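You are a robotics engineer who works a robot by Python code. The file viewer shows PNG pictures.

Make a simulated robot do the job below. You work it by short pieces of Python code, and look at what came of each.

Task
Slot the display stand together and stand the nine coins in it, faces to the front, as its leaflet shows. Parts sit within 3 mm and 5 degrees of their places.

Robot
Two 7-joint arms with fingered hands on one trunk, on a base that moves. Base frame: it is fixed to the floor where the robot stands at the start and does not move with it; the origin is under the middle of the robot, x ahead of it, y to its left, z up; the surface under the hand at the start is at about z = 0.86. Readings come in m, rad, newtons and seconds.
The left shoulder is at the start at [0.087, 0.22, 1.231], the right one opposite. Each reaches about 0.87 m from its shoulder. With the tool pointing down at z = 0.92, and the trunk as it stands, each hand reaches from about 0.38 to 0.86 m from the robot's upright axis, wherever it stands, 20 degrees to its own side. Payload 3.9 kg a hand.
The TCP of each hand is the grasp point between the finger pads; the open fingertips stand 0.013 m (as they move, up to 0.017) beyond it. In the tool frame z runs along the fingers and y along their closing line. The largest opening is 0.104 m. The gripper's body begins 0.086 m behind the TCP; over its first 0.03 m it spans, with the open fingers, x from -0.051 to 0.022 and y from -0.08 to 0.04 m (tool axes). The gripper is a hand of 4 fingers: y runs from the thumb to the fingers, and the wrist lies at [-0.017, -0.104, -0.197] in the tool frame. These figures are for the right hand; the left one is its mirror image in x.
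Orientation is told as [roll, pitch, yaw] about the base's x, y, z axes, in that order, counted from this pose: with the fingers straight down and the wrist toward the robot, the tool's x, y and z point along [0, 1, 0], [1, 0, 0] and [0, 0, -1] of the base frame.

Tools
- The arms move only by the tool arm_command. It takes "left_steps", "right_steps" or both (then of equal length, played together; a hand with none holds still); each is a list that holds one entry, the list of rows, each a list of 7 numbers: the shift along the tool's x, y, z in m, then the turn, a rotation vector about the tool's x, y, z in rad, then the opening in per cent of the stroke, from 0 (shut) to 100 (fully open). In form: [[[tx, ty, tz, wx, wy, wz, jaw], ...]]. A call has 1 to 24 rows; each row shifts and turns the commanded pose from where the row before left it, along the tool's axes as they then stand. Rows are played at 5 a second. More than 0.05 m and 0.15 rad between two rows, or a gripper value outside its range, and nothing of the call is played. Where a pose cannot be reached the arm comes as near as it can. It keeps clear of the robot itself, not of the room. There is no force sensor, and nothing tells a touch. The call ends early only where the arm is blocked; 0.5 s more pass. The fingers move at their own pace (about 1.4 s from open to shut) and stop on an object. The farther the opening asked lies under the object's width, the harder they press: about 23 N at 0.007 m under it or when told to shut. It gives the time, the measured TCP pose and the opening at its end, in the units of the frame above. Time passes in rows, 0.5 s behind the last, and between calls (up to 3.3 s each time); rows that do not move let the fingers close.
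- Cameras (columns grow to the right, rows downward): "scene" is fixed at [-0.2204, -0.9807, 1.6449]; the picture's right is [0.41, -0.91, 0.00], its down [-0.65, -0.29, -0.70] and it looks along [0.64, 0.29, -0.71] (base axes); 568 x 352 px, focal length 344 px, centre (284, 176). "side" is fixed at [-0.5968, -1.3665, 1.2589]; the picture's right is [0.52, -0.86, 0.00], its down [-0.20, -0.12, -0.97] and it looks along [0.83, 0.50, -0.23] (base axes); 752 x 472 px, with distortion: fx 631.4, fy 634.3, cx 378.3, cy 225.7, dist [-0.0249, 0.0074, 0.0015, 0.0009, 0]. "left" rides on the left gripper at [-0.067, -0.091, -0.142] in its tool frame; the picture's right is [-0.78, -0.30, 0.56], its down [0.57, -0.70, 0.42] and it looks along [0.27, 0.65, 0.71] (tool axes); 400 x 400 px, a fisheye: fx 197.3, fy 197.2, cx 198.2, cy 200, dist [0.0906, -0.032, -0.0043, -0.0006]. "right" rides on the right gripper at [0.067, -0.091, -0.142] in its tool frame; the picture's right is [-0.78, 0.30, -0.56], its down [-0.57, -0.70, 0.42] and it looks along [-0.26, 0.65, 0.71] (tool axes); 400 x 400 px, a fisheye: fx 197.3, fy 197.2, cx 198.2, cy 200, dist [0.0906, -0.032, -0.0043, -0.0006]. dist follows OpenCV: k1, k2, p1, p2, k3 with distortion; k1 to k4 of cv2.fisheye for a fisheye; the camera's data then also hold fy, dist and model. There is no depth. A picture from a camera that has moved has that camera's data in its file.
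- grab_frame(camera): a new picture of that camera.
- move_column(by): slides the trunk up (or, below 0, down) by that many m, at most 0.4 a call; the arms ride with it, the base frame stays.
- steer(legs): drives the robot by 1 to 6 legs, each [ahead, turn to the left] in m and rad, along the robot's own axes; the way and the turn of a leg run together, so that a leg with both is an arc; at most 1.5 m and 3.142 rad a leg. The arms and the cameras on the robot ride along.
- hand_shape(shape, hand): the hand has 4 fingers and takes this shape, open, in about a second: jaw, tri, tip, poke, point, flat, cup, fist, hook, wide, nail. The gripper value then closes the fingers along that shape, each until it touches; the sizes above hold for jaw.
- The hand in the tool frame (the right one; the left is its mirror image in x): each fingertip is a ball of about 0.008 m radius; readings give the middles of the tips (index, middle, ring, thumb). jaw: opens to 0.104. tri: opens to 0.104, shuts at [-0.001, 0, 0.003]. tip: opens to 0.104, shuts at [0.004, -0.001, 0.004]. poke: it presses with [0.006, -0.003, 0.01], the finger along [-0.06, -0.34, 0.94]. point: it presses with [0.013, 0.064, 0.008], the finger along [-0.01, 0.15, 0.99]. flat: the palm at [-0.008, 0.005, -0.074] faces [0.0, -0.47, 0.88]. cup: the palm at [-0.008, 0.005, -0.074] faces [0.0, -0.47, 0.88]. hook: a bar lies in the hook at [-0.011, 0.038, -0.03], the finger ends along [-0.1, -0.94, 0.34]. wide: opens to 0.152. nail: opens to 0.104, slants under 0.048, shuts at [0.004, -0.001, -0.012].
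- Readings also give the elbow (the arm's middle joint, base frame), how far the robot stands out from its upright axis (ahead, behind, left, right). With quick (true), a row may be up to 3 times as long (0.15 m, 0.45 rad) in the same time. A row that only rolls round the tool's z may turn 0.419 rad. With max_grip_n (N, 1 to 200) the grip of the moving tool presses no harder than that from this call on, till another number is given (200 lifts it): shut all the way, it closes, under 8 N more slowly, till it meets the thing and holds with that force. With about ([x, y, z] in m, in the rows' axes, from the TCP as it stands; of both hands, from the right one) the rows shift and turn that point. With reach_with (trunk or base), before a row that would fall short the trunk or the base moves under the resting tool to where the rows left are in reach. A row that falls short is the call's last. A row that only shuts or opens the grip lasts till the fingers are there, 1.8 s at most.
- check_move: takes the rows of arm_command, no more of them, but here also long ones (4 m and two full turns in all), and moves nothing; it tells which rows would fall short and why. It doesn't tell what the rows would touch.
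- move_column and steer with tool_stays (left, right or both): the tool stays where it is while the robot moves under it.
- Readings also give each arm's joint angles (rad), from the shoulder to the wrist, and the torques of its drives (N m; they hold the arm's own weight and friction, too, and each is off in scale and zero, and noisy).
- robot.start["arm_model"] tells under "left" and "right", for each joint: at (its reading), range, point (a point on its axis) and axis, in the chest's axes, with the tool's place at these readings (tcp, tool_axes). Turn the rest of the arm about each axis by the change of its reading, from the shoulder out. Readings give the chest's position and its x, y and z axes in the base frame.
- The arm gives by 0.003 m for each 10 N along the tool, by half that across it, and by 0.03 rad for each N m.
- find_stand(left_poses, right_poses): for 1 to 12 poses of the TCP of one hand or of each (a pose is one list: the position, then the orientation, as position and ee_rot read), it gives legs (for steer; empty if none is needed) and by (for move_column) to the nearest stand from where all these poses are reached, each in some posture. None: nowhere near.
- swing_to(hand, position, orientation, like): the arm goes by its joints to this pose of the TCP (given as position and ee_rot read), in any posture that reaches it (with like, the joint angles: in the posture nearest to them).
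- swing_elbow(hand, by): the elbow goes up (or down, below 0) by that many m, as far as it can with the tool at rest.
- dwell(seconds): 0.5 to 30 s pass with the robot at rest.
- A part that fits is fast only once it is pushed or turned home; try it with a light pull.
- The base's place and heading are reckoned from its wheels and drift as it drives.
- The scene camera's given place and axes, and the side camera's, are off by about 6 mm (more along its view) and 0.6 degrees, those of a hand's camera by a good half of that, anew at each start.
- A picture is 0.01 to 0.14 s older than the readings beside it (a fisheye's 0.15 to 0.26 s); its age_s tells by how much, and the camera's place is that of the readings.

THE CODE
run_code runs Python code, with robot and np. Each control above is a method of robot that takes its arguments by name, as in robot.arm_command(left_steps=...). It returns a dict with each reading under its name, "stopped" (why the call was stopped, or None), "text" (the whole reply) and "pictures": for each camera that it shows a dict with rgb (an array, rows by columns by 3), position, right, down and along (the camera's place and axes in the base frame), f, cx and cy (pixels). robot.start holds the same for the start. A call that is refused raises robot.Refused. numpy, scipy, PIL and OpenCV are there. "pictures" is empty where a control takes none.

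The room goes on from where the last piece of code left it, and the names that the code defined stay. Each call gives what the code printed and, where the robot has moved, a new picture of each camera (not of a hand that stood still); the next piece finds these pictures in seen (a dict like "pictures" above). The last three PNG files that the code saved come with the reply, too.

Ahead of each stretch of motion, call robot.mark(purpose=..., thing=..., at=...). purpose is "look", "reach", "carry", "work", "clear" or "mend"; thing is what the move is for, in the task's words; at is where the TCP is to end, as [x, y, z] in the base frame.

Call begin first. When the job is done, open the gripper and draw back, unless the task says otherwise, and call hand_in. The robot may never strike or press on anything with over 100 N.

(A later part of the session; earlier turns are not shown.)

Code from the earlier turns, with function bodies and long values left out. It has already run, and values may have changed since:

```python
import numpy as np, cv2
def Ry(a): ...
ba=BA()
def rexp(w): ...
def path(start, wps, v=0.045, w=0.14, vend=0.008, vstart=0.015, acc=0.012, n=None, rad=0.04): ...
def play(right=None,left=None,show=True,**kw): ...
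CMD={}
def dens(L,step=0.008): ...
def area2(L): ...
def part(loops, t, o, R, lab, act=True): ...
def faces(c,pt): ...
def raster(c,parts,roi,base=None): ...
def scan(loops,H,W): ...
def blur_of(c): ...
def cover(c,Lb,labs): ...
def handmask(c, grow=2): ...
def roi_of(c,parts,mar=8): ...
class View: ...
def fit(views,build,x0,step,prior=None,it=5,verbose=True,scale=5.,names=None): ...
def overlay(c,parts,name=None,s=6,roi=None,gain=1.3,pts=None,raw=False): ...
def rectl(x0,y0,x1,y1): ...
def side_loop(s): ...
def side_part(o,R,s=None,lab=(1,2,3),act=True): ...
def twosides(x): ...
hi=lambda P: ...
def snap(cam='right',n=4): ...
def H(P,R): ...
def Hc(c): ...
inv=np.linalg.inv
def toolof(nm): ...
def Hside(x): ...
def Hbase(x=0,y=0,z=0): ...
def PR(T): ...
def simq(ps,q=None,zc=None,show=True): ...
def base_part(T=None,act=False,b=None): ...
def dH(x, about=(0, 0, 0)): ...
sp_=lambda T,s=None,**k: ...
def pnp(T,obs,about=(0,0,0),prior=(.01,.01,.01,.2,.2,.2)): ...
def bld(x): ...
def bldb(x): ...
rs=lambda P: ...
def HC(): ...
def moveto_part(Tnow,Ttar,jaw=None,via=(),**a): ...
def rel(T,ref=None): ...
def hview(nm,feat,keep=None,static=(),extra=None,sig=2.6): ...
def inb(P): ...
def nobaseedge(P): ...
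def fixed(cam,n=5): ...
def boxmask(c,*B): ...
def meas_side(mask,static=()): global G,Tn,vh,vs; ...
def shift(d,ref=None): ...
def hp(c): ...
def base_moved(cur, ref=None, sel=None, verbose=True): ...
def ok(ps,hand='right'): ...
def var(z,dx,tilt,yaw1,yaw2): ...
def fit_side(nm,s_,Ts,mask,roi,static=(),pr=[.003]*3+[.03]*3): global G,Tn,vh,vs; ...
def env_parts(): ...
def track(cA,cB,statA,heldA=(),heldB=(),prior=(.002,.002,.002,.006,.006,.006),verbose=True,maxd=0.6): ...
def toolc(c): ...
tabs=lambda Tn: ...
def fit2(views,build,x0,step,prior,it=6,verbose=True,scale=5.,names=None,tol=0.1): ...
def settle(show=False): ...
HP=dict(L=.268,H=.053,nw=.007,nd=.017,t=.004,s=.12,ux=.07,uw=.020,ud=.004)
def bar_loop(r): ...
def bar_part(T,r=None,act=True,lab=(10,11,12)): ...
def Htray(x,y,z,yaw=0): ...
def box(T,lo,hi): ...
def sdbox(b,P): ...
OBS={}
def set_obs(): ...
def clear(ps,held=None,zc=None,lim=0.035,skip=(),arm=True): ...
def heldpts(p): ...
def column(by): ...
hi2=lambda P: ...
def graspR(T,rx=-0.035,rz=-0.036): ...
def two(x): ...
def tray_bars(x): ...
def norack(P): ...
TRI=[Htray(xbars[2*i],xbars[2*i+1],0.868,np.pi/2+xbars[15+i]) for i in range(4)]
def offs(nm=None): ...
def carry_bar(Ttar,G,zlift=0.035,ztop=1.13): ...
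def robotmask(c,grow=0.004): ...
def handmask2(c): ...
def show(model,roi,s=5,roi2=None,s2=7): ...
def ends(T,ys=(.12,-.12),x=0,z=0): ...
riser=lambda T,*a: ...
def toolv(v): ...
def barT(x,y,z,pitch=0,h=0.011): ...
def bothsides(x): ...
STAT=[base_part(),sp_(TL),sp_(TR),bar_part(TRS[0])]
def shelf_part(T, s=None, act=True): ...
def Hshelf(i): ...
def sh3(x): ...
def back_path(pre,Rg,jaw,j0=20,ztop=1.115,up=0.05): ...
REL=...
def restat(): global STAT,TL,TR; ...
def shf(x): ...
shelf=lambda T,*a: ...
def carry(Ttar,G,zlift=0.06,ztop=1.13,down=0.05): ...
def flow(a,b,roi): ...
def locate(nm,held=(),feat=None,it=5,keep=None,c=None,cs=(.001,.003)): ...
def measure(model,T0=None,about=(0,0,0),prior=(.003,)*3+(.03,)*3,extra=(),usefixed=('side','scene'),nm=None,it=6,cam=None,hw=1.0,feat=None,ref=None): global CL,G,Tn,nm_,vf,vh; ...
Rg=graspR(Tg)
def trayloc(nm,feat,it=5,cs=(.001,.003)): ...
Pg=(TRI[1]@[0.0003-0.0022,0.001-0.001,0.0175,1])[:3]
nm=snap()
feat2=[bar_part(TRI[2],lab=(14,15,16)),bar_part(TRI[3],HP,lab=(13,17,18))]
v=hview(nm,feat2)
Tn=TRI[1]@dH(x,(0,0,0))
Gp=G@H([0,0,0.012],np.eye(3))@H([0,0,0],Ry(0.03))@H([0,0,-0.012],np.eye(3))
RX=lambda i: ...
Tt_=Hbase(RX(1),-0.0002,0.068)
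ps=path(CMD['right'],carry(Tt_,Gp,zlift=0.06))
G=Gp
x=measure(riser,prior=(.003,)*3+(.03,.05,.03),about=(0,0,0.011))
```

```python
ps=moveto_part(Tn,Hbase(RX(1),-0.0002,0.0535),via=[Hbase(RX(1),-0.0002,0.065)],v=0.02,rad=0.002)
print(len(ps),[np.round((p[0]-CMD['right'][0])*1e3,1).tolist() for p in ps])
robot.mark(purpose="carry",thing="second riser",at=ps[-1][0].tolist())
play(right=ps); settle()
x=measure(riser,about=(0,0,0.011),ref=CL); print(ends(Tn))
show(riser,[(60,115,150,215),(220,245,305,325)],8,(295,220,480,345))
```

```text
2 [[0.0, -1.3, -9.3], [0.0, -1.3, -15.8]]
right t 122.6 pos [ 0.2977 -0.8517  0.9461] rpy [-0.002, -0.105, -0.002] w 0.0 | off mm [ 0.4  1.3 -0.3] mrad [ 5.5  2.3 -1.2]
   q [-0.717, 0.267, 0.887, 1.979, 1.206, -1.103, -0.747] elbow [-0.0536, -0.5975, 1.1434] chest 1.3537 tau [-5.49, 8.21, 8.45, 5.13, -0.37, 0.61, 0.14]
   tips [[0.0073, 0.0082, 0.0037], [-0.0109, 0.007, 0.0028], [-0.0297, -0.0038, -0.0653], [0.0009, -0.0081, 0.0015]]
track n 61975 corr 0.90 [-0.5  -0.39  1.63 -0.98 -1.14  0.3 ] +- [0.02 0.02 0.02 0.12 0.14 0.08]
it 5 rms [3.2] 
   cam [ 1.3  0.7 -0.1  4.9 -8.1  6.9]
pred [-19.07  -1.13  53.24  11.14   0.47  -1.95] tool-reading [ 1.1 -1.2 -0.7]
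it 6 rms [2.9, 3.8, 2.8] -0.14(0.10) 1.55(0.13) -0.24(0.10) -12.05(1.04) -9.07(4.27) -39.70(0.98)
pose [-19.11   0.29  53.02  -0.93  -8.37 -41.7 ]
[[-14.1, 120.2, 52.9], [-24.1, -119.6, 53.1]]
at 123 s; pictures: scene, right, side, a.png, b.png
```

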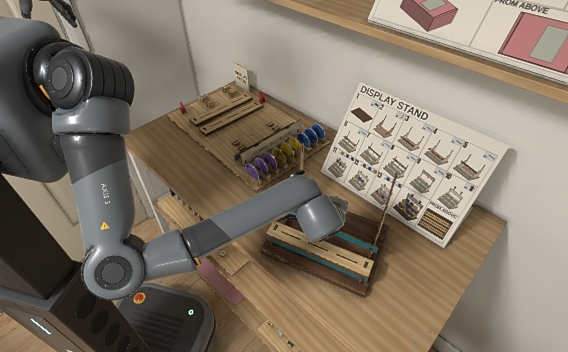

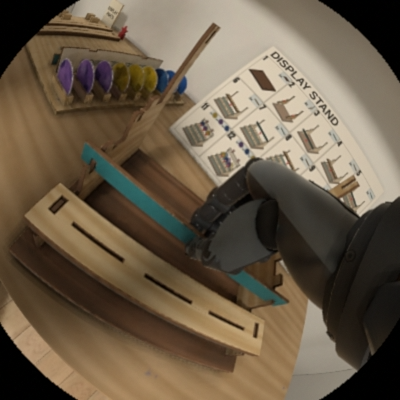

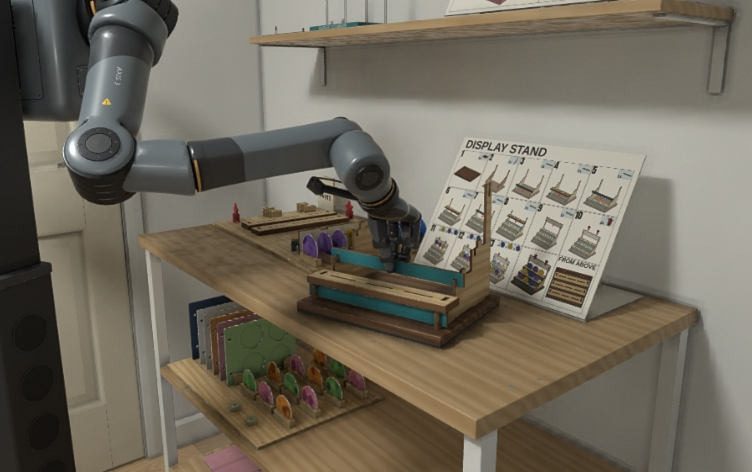

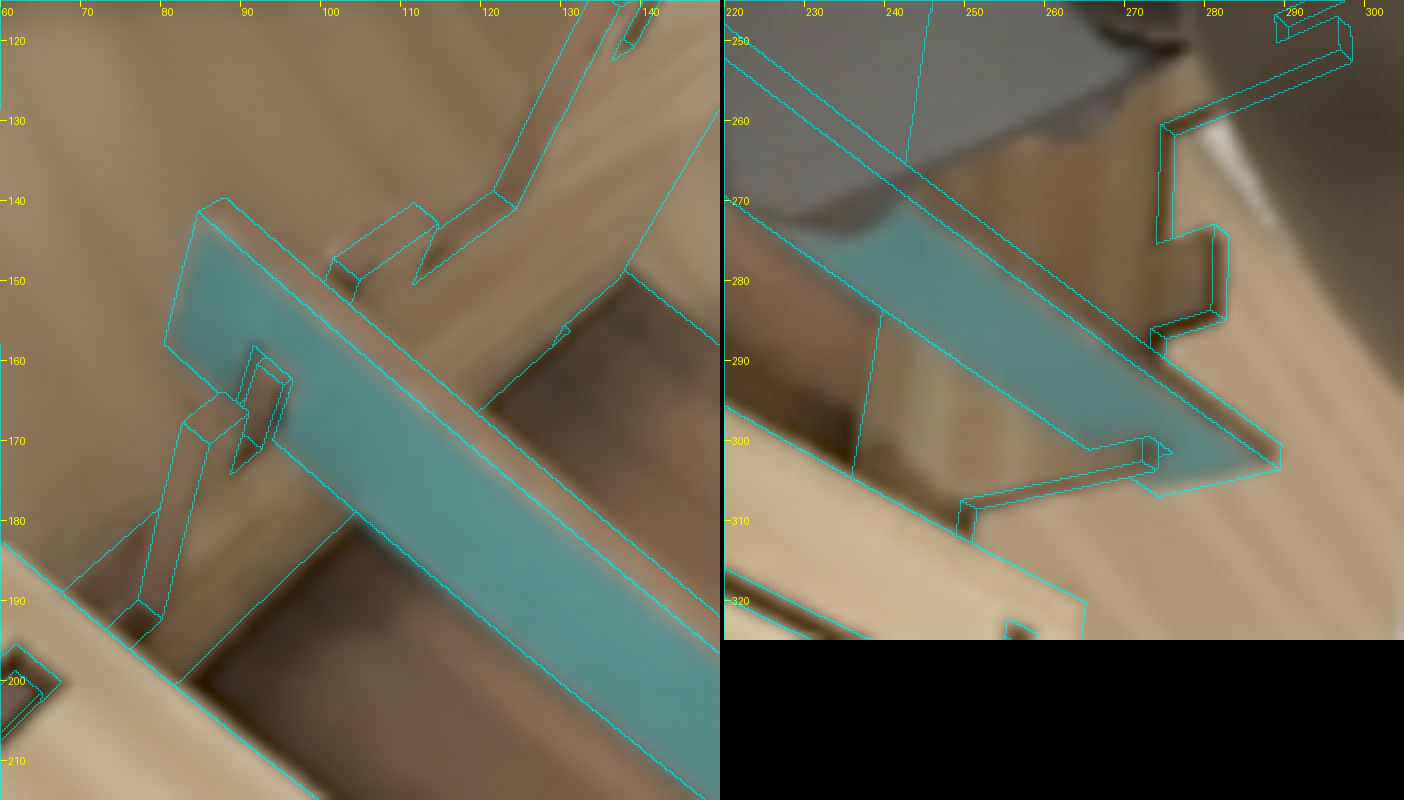

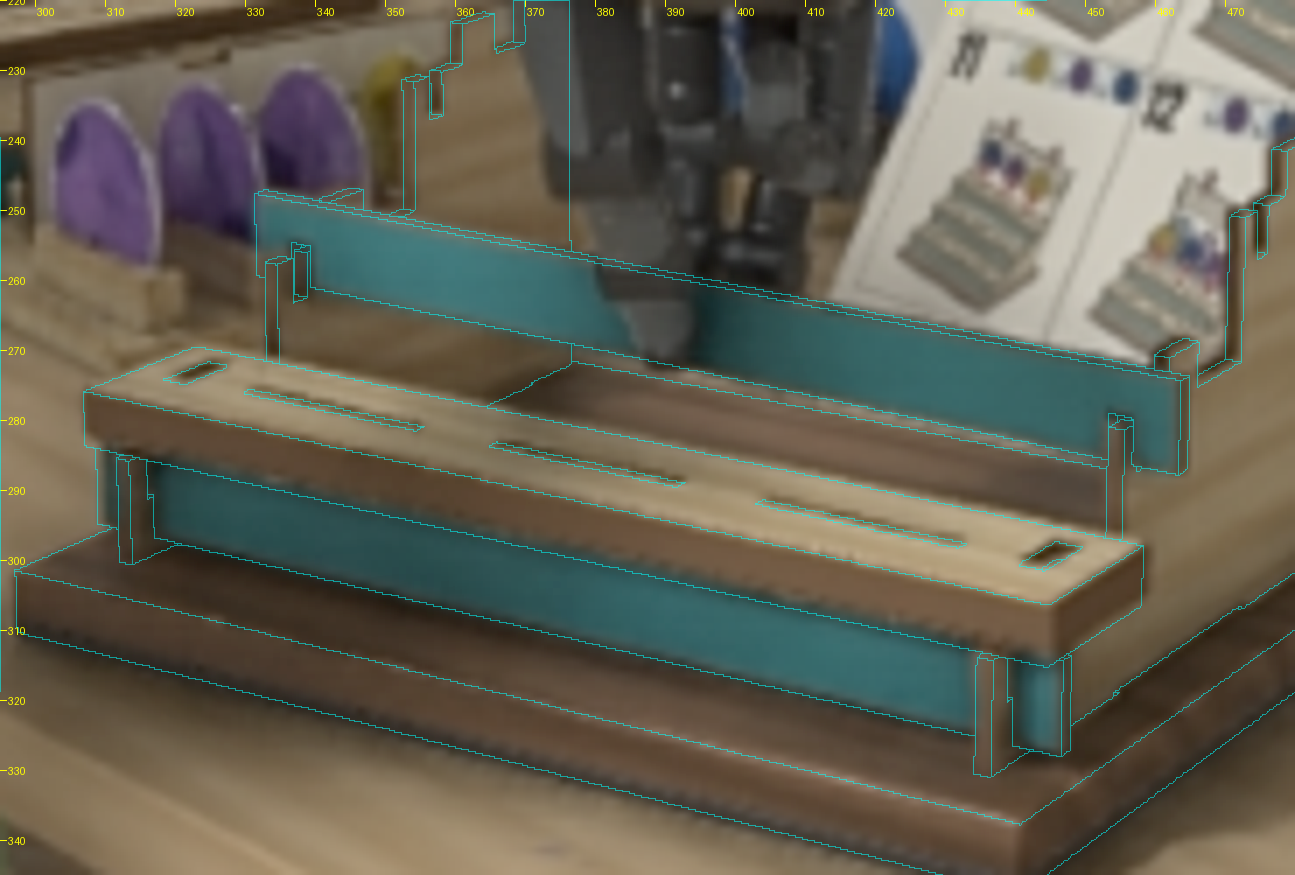

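```python
ps=moveto_part(Tn,Hbase(RX(1),-0.0002,0.0530),n=3)
robot.mark(purpose="carry",thing="second riser",at=ps[-1][0].tolist())
play(right=ps); settle()
x=measure(riser,about=(0,0,0.011),ref=CL); print(ends(Tn,z=0.011))
show(riser,[(60,115,150,215),(220,245,305,325)],8,(295,220,480,345))
```

```text
right t 123.9 pos [ 0.2965 -0.853   0.9469] rpy [-0.01, -0.098, 0.04] w 0.0 | off mm [-0.4  0.5  0.5] mrad [-4.1  0.9 -1.7]
   q [-0.721, 0.288, 0.888, 1.967, 1.234, -1.121, -0.784] elbow [-0.0543, -0.6014, 1.1457] chest 1.3537 tau [-6.24, 9.2, 8.28, 4.73, -0.37, 0.49, 0.14]
   tips [[0.0073, 0.0082, 0.0037], [-0.0112, 0.0063, 0.0029], [-0.0297, -0.0038, -0.0653], [0.0009, -0.0081, 0.0015]]
track n 66122 corr 0.94 [  1.42  -0.41   1.4    3.3  -11.5    6.54] +- [0.02 0.02 0.02 0.12 0.14 0.08]
it 4 rms [2.9] 
   cam [-1.  -0.7 -0.  -3.9  6.2 -5.5]
pred [-20.28   0.85  53.4  -15.38  -1.13  -4.32] tool-reading [ 1.8  0.1 -0.1]
it 6 rms [2.9, 3.9, 2.6] -0.31(0.10) -1.05(0.13) 0.19(0.10) 10.23(1.09) -6.40(4.23) -17.80(1.00)
pose [-20.53  -0.08  53.61  -5.16  -7.69 -22.06]
[[-18.0, 119.9, 64.0], [-23.3, -120.0, 65.2]]
at 124 s; pictures: scene, side, a.png, b.png
```

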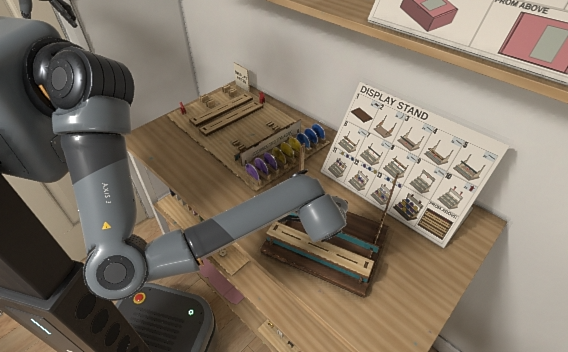

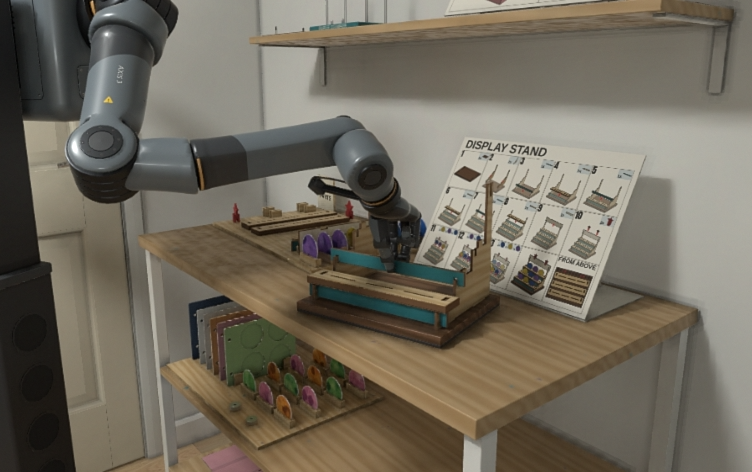

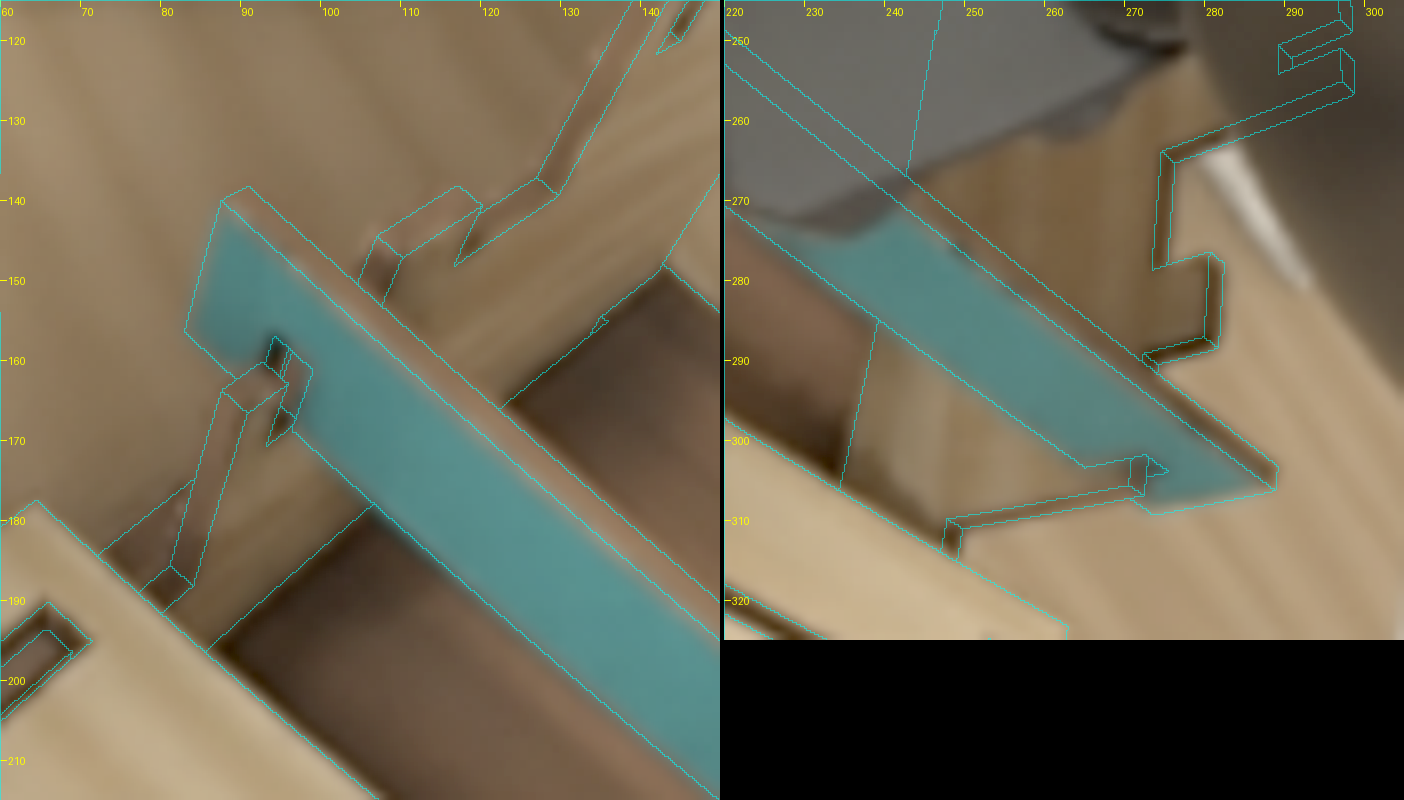

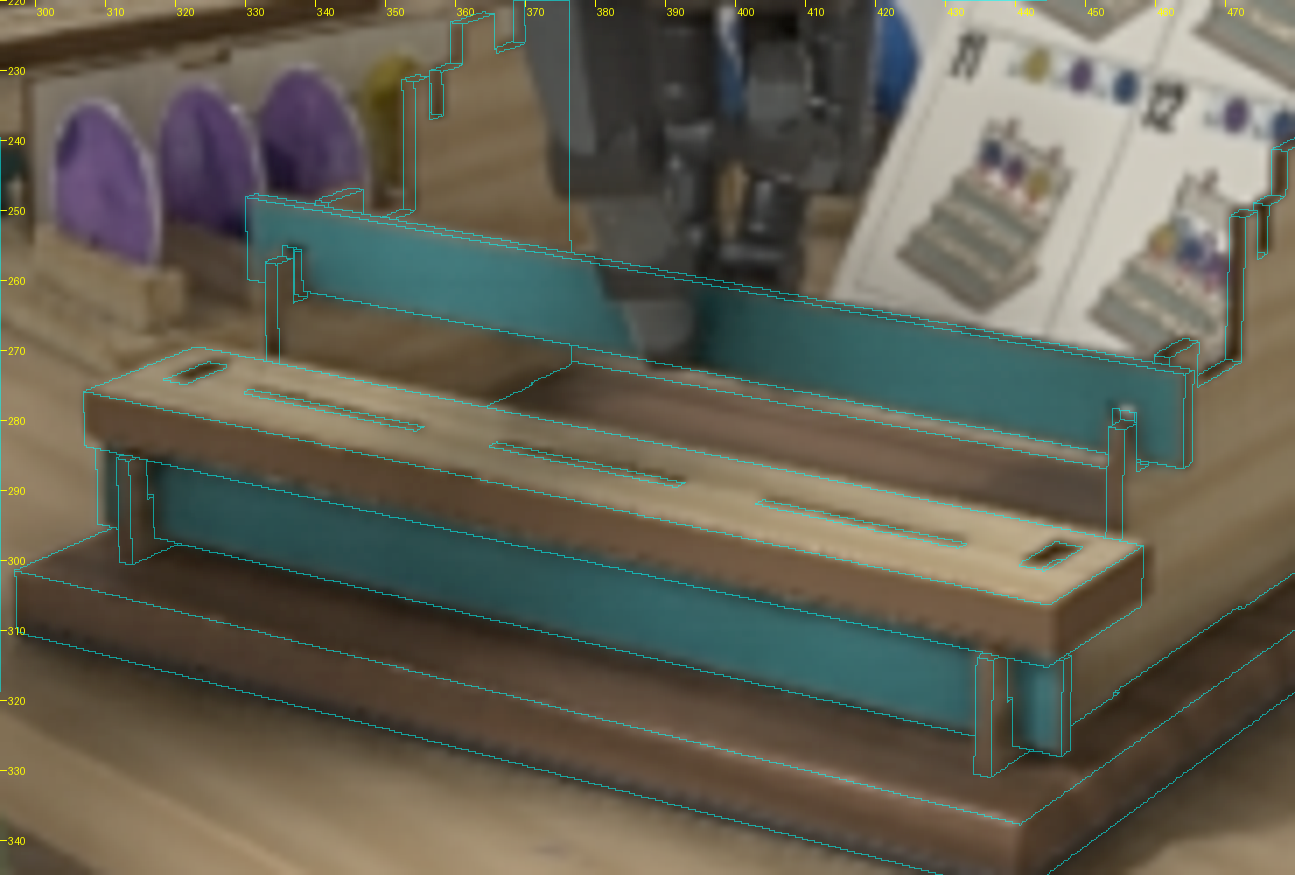

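```python
ps=moveto_part(Tn,Hbase(RX(1),-0.0002,0.0524)@dH([0,0,0,-0.002,0,0.001]),n=2)
robot.mark(purpose="carry",thing="second riser",at=ps[-1][0].tolist())
play(right=ps); settle()
x=measure(riser,about=(0,0,0.011),ref=CL); print(ends(Tn,z=0.011))
show(riser,[(60,115,150,215),(220,245,305,325)],8,(295,220,480,345))
```

```text
right t 125.2 pos [ 0.2972 -0.8524  0.9452] rpy [-0.004, -0.091, 0.06] w 0.0 | off mm [-0.7  1.3  0. ] mrad [-2.1  0.6 -4.2]
   q [-0.716, 0.304, 0.888, 1.95, 1.255, -1.134, -0.805] elbow [-0.0502, -0.6065, 1.1426] chest 1.3537 tau [-5.5, 9.27, 8.86, 4.96, -0.26, 0.59, 0.17]
   tips [[0.0073, 0.0082, 0.0037], [-0.0112, 0.0063, 0.0029], [-0.0297, -0.0038, -0.0653], [0.0009, -0.0081, 0.0015]]
track n 66034 corr 0.98 [ 0.65 -0.48  0.55 -1.03 -3.31  0.63] +- [0.02 0.01 0.02 0.11 0.13 0.07]
it 2 rms [2.9] 
   cam [-0.2 -0.1  0.1 -0.6  1.1 -1. ]
pred [-19.43   0.11  52.22  -1.24  -4.     1.14] tool-reading [ 1.  -0.1  0.1]
it 5 rms [2.8, 3.9, 2.9] 0.05(0.09) -0.22(0.14) -0.20(0.09) -7.63(1.06) 11.49(4.37) 16.00(0.98)
pose [-19.5   -0.2   52.02  -8.91   7.49  17.12]
[[-21.5, 119.9, 62.0], [-17.4, -120.1, 64.1]]
at 126 s; pictures: scene, side, a.png, b.png
```

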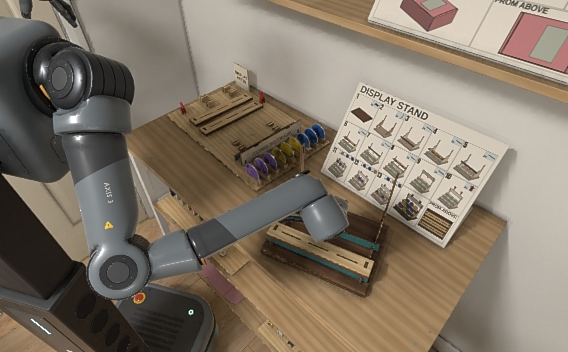

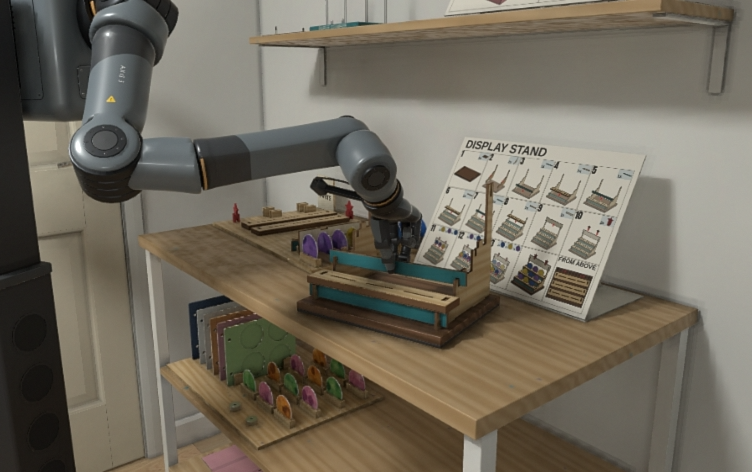

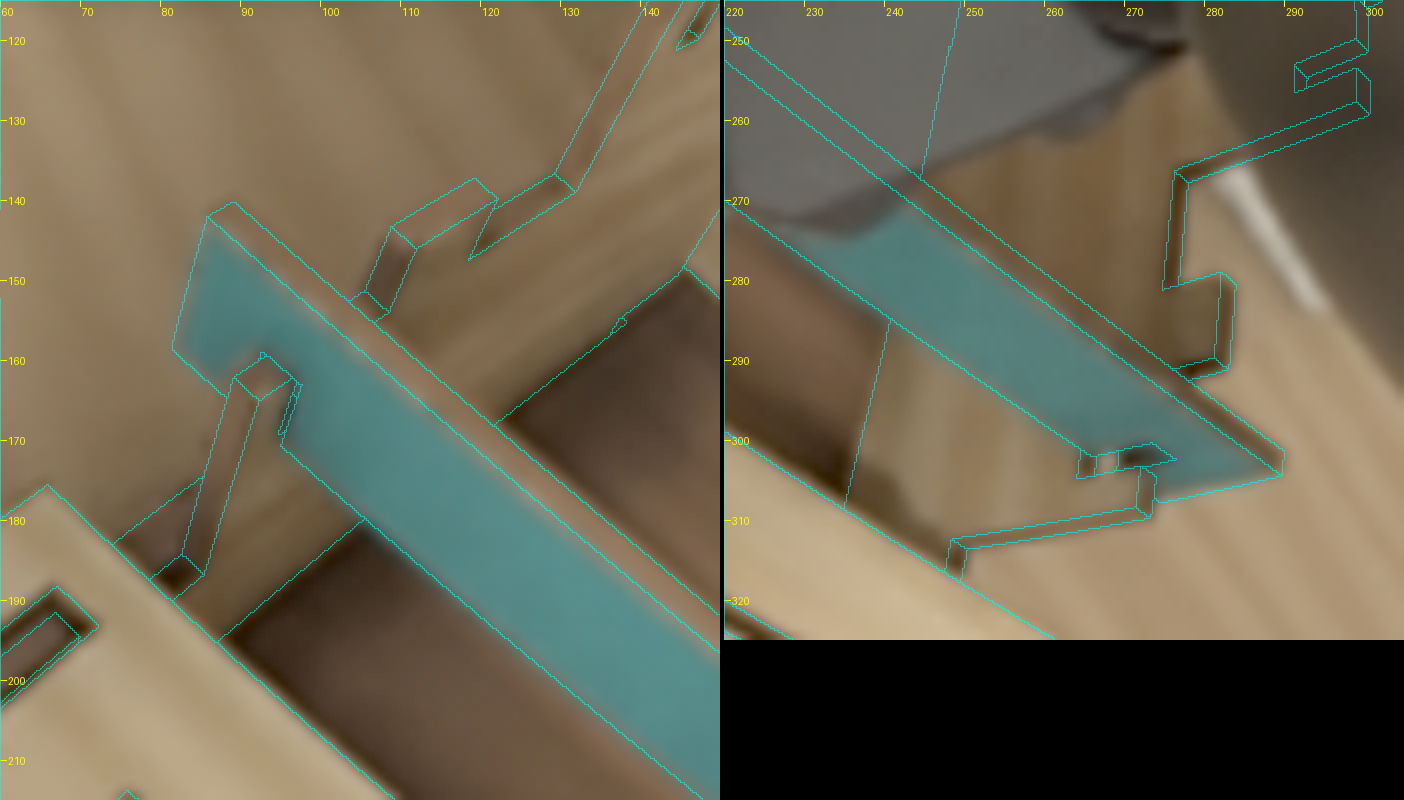

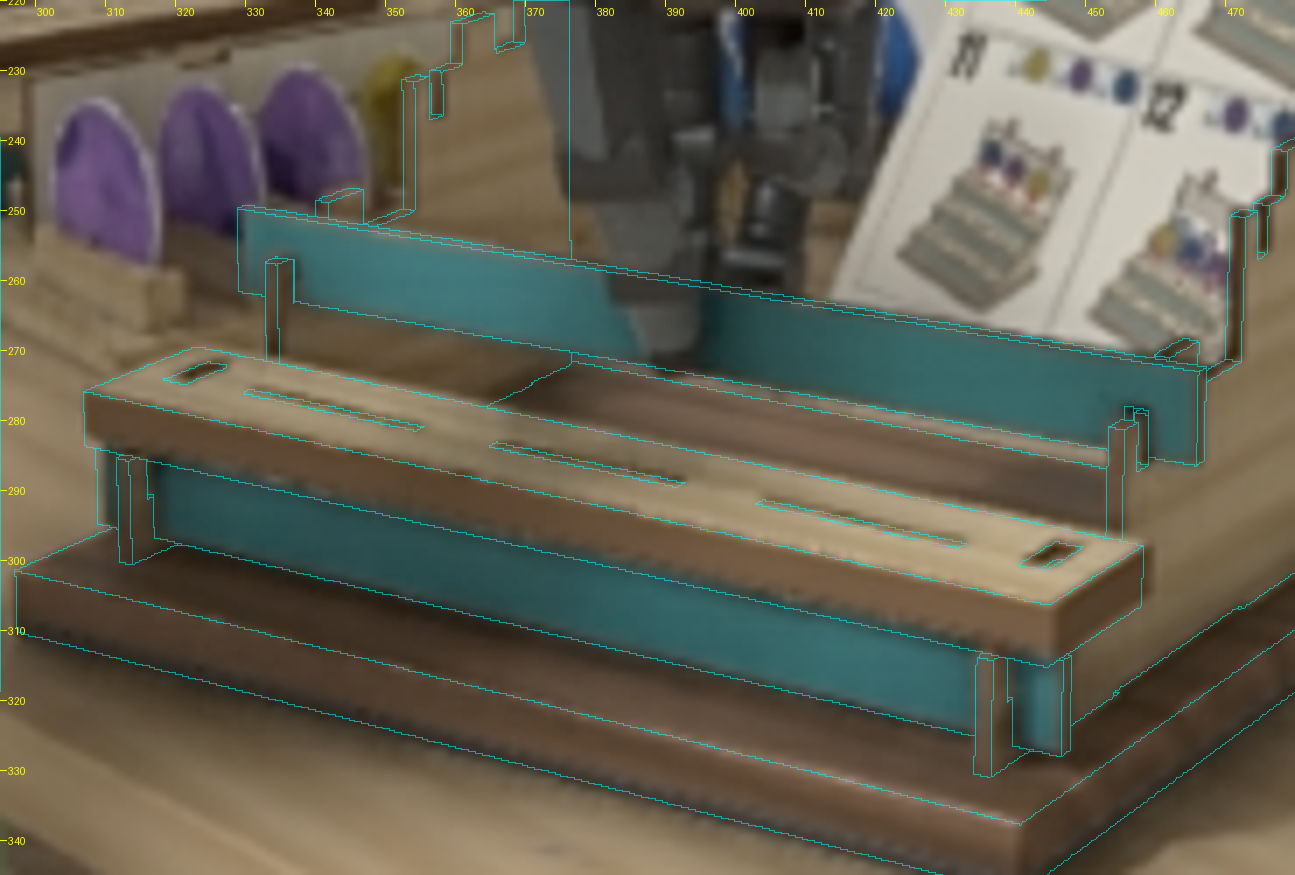

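```python
def partpose(x,y,z,roll=0,pitch=0,yaw=0,zc=0.011): return Hbase(x,y,z)@dH([0,0,0,roll,pitch,yaw],(0,0,zc))
def rows_part(Tnow,Ts): 
    j=CMD['right'][2]; return [PR(T@inv(Tnow)@HC())+(j,) for T in Ts]
X=RX(1)
ps=rows_part(Tn,[partpose(X,-.0002,.0513,-.014,.004,.004),partpose(X,-.0002,.0505,-.020,0,-.008),partpose(X,-.0002,.0495,-.013,0,0),partpose(X,-.0002,.0475,0,0,0)])
robot.mark(purpose="carry",thing="second riser",at=ps[-1][0].tolist())
play(right=ps); settle()
x=measure(riser,about=(0,0,0.011),ref=CL); print(ends(Tn,z=0.011))
show(riser,[(60,115,150,215),(220,245,305,325)],8,(295,220,480,345))
```

```text
right t 126.8 pos [ 0.2971 -0.852   0.9421] rpy [0.003, -0.098, 0.045] w 0.0 | off mm [-0.6  1.8  1.4] mrad [-3.2  2.  -1.4]
   q [-0.714, 0.295, 0.887, 1.944, 1.25, -1.124, -0.798] elbow [-0.0536, -0.6045, 1.1434] chest 1.3537 tau [-4.96, 9.3, 8.32, 4.69, -0.3, 0.46, 0.19]
   tips [[0.0073, 0.0082, 0.0037], [-0.0112, 0.0063, 0.0029], [-0.0297, -0.0038, -0.0653], [-0.0004, -0.008, 0.002]]
track n 66404 corr 0.95 [ 0.18 -0.03  0.93 -0.74 -3.28 -0.16] +- [0.02 0.01 0.02 0.11 0.13 0.08]
it 4 rms [3.0] 
   cam [ 0.6  0.4 -0.   0.5 -4.7  2.7]
pred [-20.34  -0.26  48.19   4.73   6.68   0.62] tool-reading [ 0.6 -1.  -0.4]
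it 5 rms [3.0, 3.7, 2.8] -0.04(0.10) 0.50(0.16) 0.05(0.11) -11.42(1.14) 0.16(4.56) 0.24(1.08)
pose [-20.39   0.11  48.25  -6.69   6.83   0.89]
[[-20.4, 120.2, 58.4], [-20.2, -119.8, 60.1]]
at 127 s; pictures: scene, right, side, a.png, b.png
```

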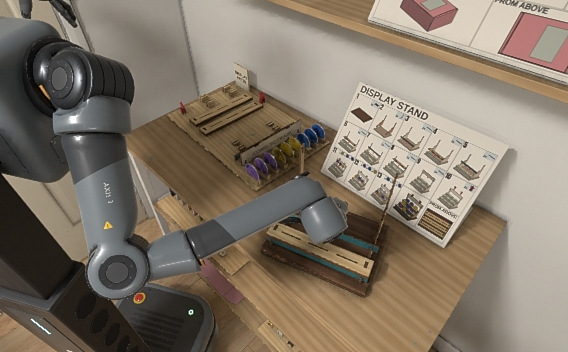

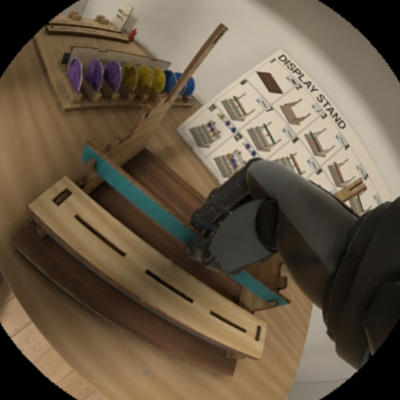

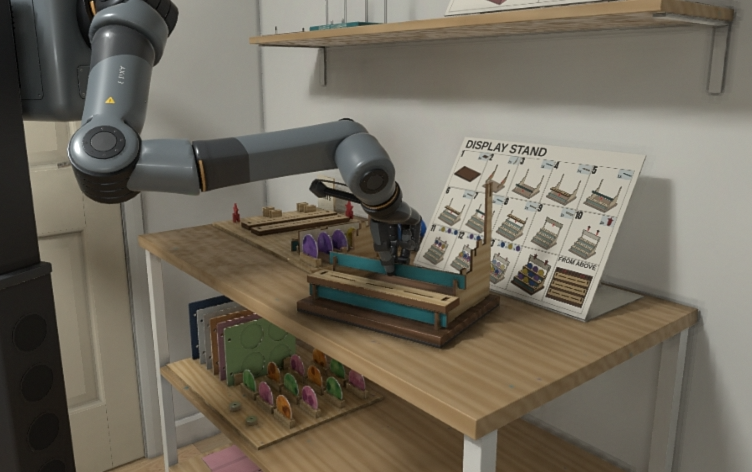

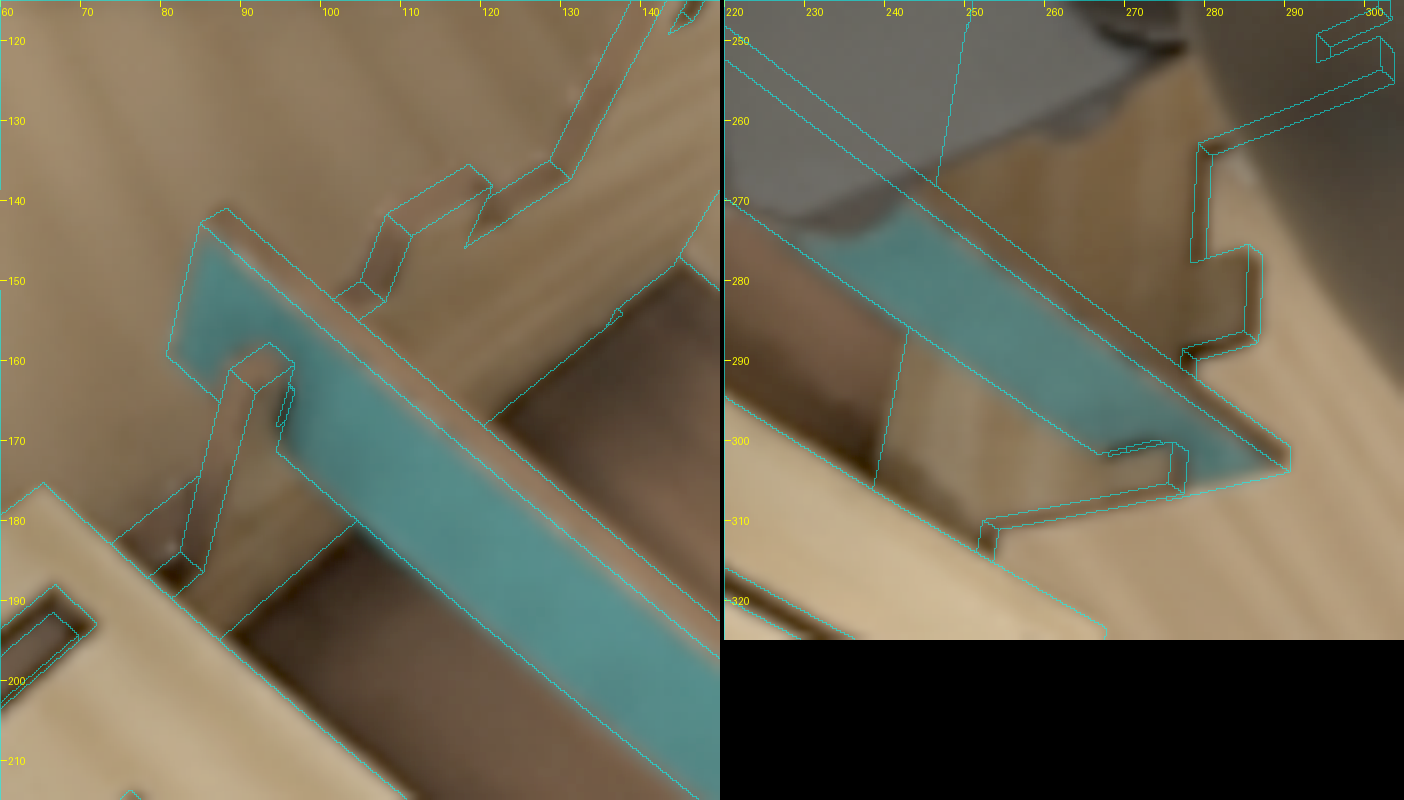

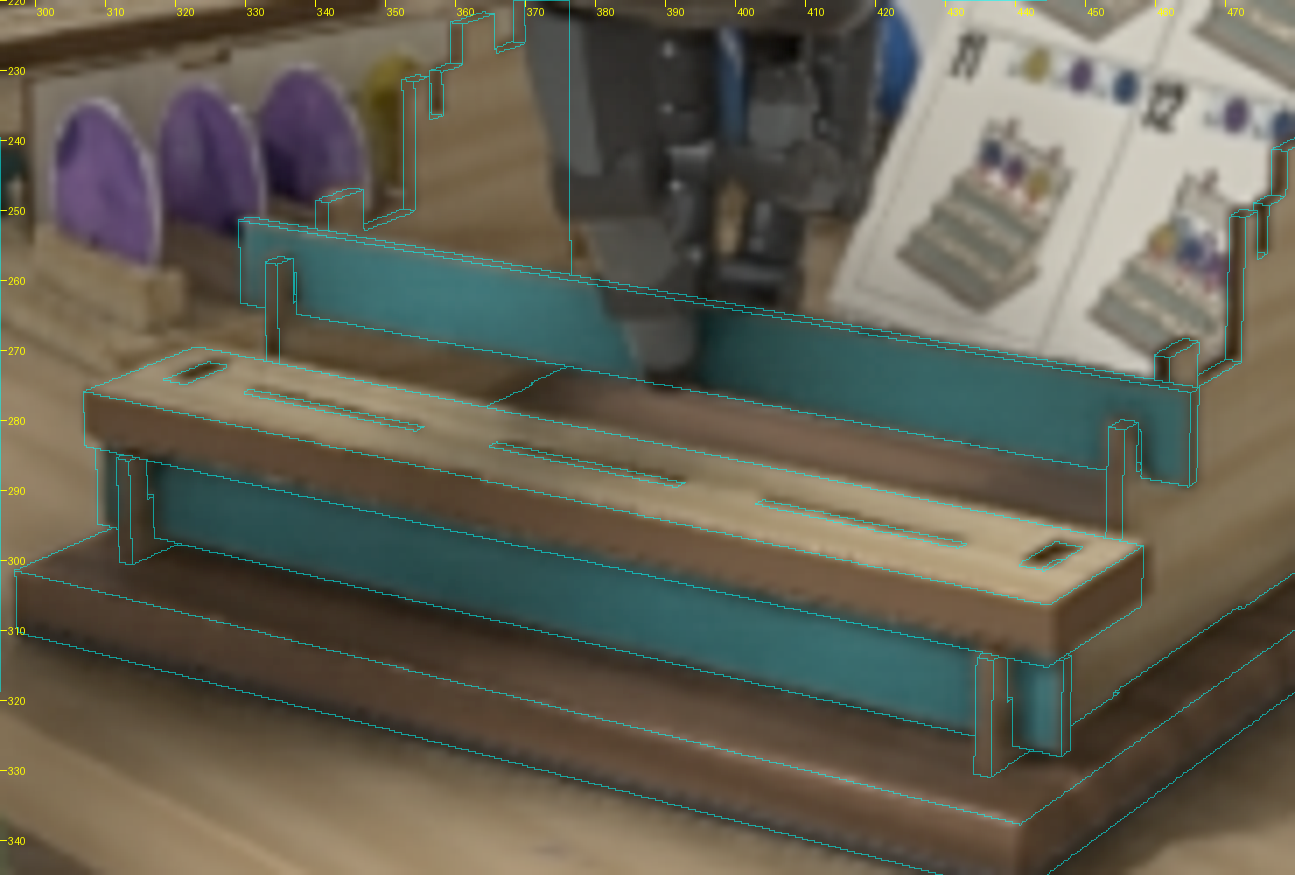

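```python
ps=moveto_part(Tn,partpose(X-0.0003,-.0003,0.0390),n=3)
robot.mark(purpose="carry",thing="second riser",at=ps[-1][0].tolist())
play(right=ps); settle()
x=measure(riser,about=(0,0,0.011),ref=CL); print(ends(Tn))
show(riser,[(60,115,150,215),(220,245,305,325)],8,(295,220,480,345))
```

```text
right t 128.2 pos [ 0.296  -0.8527  0.9339] rpy [0.006, -0.106, 0.04] w 0.0 | off mm [-2.1  1.6  2.5] mrad [-6.2  1.3 -5.2]
   q [-0.703, 0.291, 0.881, 1.918, 1.257, -1.112, -0.822] elbow [-0.0494, -0.6031, 1.1409] chest 1.3521 tau [-4.28, 8.48, 6.2, 4.59, -0.19, 0.43, 0.16]
   tips [[0.0073, 0.0082, 0.0037], [-0.0112, 0.0063, 0.0029], [-0.0297, -0.0038, -0.0653], [-0.0004, -0.008, 0.002]]
track n 66836 corr 0.94 [-0.43 -0.69  0.76 -0.28 -8.28  1.42] +- [0.02 0.01 0.02 0.11 0.13 0.08]
it 3 rms [3.0] 
   cam [-0.4 -0.3  0.1 -0.5  2.5 -1.8]
pred [-20.07  -0.13  40.49  -8.4   -2.58  -0.54] tool-reading [ 1.   1.1 -0.5]
it 5 rms [2.8, 3.6, 2.7] -0.22(0.10) -0.55(0.15) 0.26(0.11) 11.17(1.14) -2.37(4.39) 5.13(1.02)
pose [-20.27  -0.55  40.75   2.76  -4.94   4.61]
[[-20.8, 119.4, 41.1], [-19.7, -120.6, 40.4]]
at 129 s; pictures: scene, right, side, a.png, b.png
```

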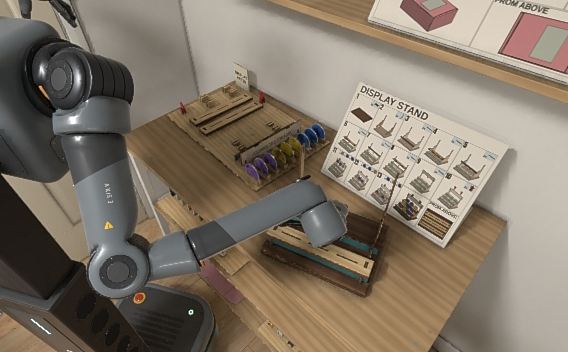

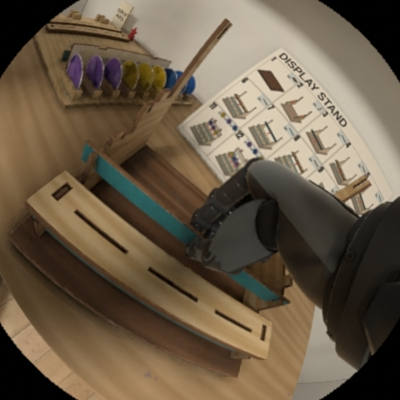

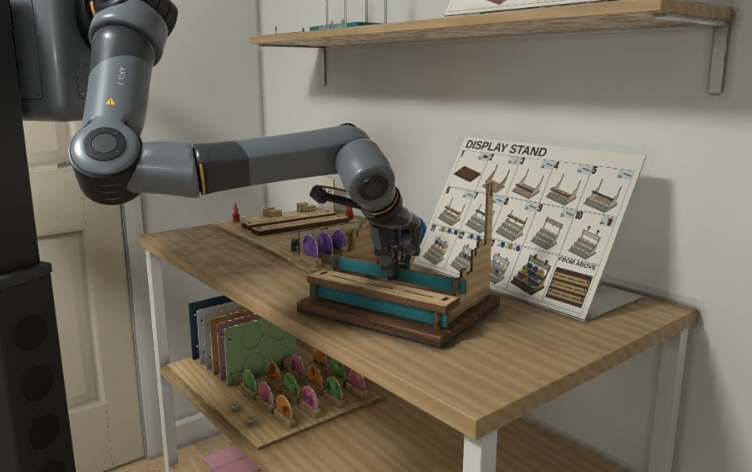

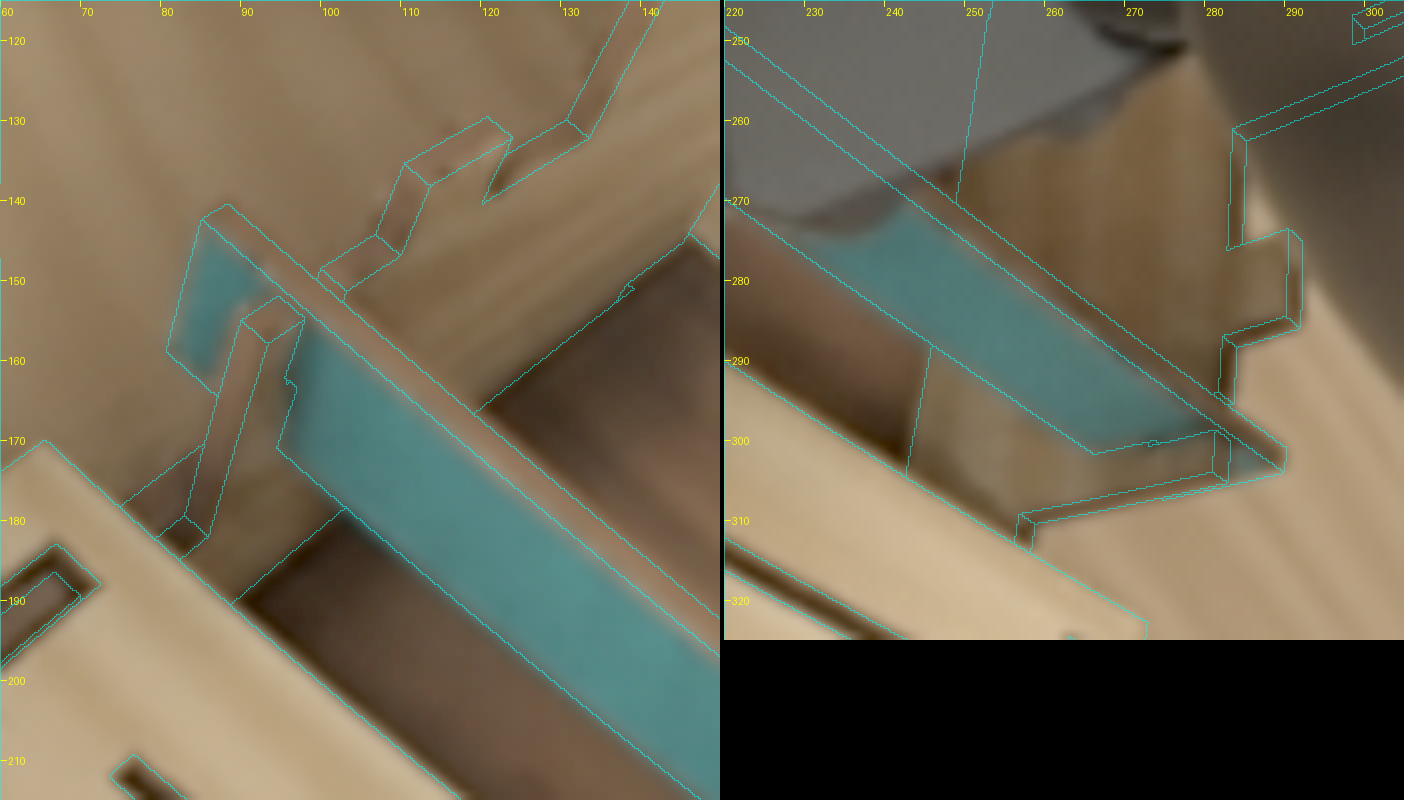

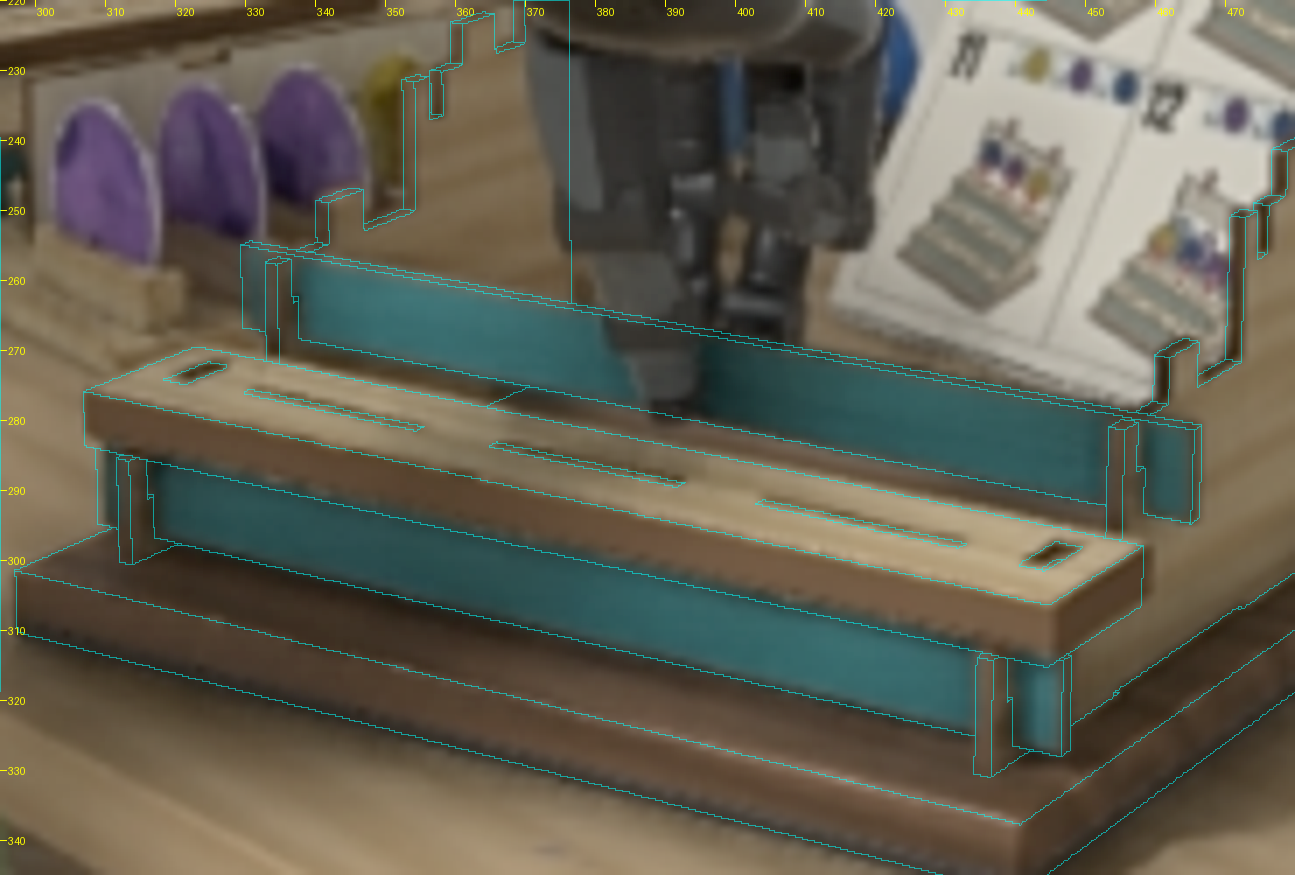

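```python
REL.append(('riser',H([-0.0200,-0.0004,0.0404],np.eye(3)))); restat()
OBS['riser2']=box(Hbase(),[-.022,-.135,.040],[-.018,.135,.0625])
Ts2=Hshelf('2'); print(rel(Ts2,Htray(0,0,0)), rel(Hshelf('1'),Htray(0,0,0)), rel(TRI[2],Htray(0,0,0)))
Pg=(Ts2@[-0.005+0.001-0.001,0,0.0168,1])[:3]; Rg=graspR(Ts2,rx=-0.01,rz=-0.02); pre=Pg+[0,0,0.04]
def release_path(j1,up=0.002): 
    P0,R0_,j=CMD['right']; return [(P0+[0,0,up],R0_,(j+j1)/2),(P0+[0,0,up+0.0005],R0_,j1)]
def after(rows,f):
    C0=CMD['right']; CMD['right']=rows[-1]
    try: return path(CMD['right'],f())
    finally: CMD['right']=C0
rel_=release_path(16)
ps=rel_+after(rel_,lambda:back_path(pre,Rg,53,j0=18))
clear(ps); print(len(ps)); print(Pg)
```

```text
[ 169.82 -190.77  867.42    0.      0.   1570.64] [ 176.   -118.    867.42    0.      0.   1570.72] [ 169.31 -389.39  868.      0.      0.   1570.  ]
rows 23 near: {'hand/shelf1': (0, 1), 'hand/riser2': (9, 1), 'hand/postL': (22, 10), 'wrist/wallshelf': (28, 17)}
   min wrist-shoulder 0.36 max 0.598
23
[ 0.6931 -0.3542  0.8842]
at 129 s; pictures: none, as the robot has not moved
```

```python
robot.mark(purpose="clear",thing="second riser",at=ps[3][0].tolist())
play(right=ps[:2],show=False)
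robot.mark(purpose="reach",thing="second shelf",at=Pg.tolist())
play(right=ps[2:]); settle()
THUMB=(160,255,215,305)
nm=snap(); c=ba.cam(nm)
overlay(c,shelf(Hshelf('2'))+shelf(Hshelf('1')),'a.png',s=3.5,roi=(20,60,380,360),gain=1.5)
f=fixed('side'); overlay(f,STAT,'b.png',s=6,roi=(290,170,505,350))
```

```text
right t 134.9 pos [ 0.6909 -0.3524  0.9242] rpy [0.002, -0.008, 1.185] w 0.0538 | off mm [-2.2  1.8 -0. ] mrad [-1.   2.8  2.5]
   q [0.623, 0.508, -0.482, 1.203, 1.147, -1.084, -0.757] elbow [0.3351, -0.5654, 1.1648] chest 1.3533 tau [21.95, 5.74, 7.91, 5.14, -0.45, 0.59, 0.2]
   tips [[0.0095, 0.0346, 0.0041], [-0.0111, 0.0349, 0.0034], [-0.0302, -0.0065, -0.0546], [-0.0001, -0.0359, 0.003]]
at 135 s; pictures: scene, right, side, a.png, b.png
```

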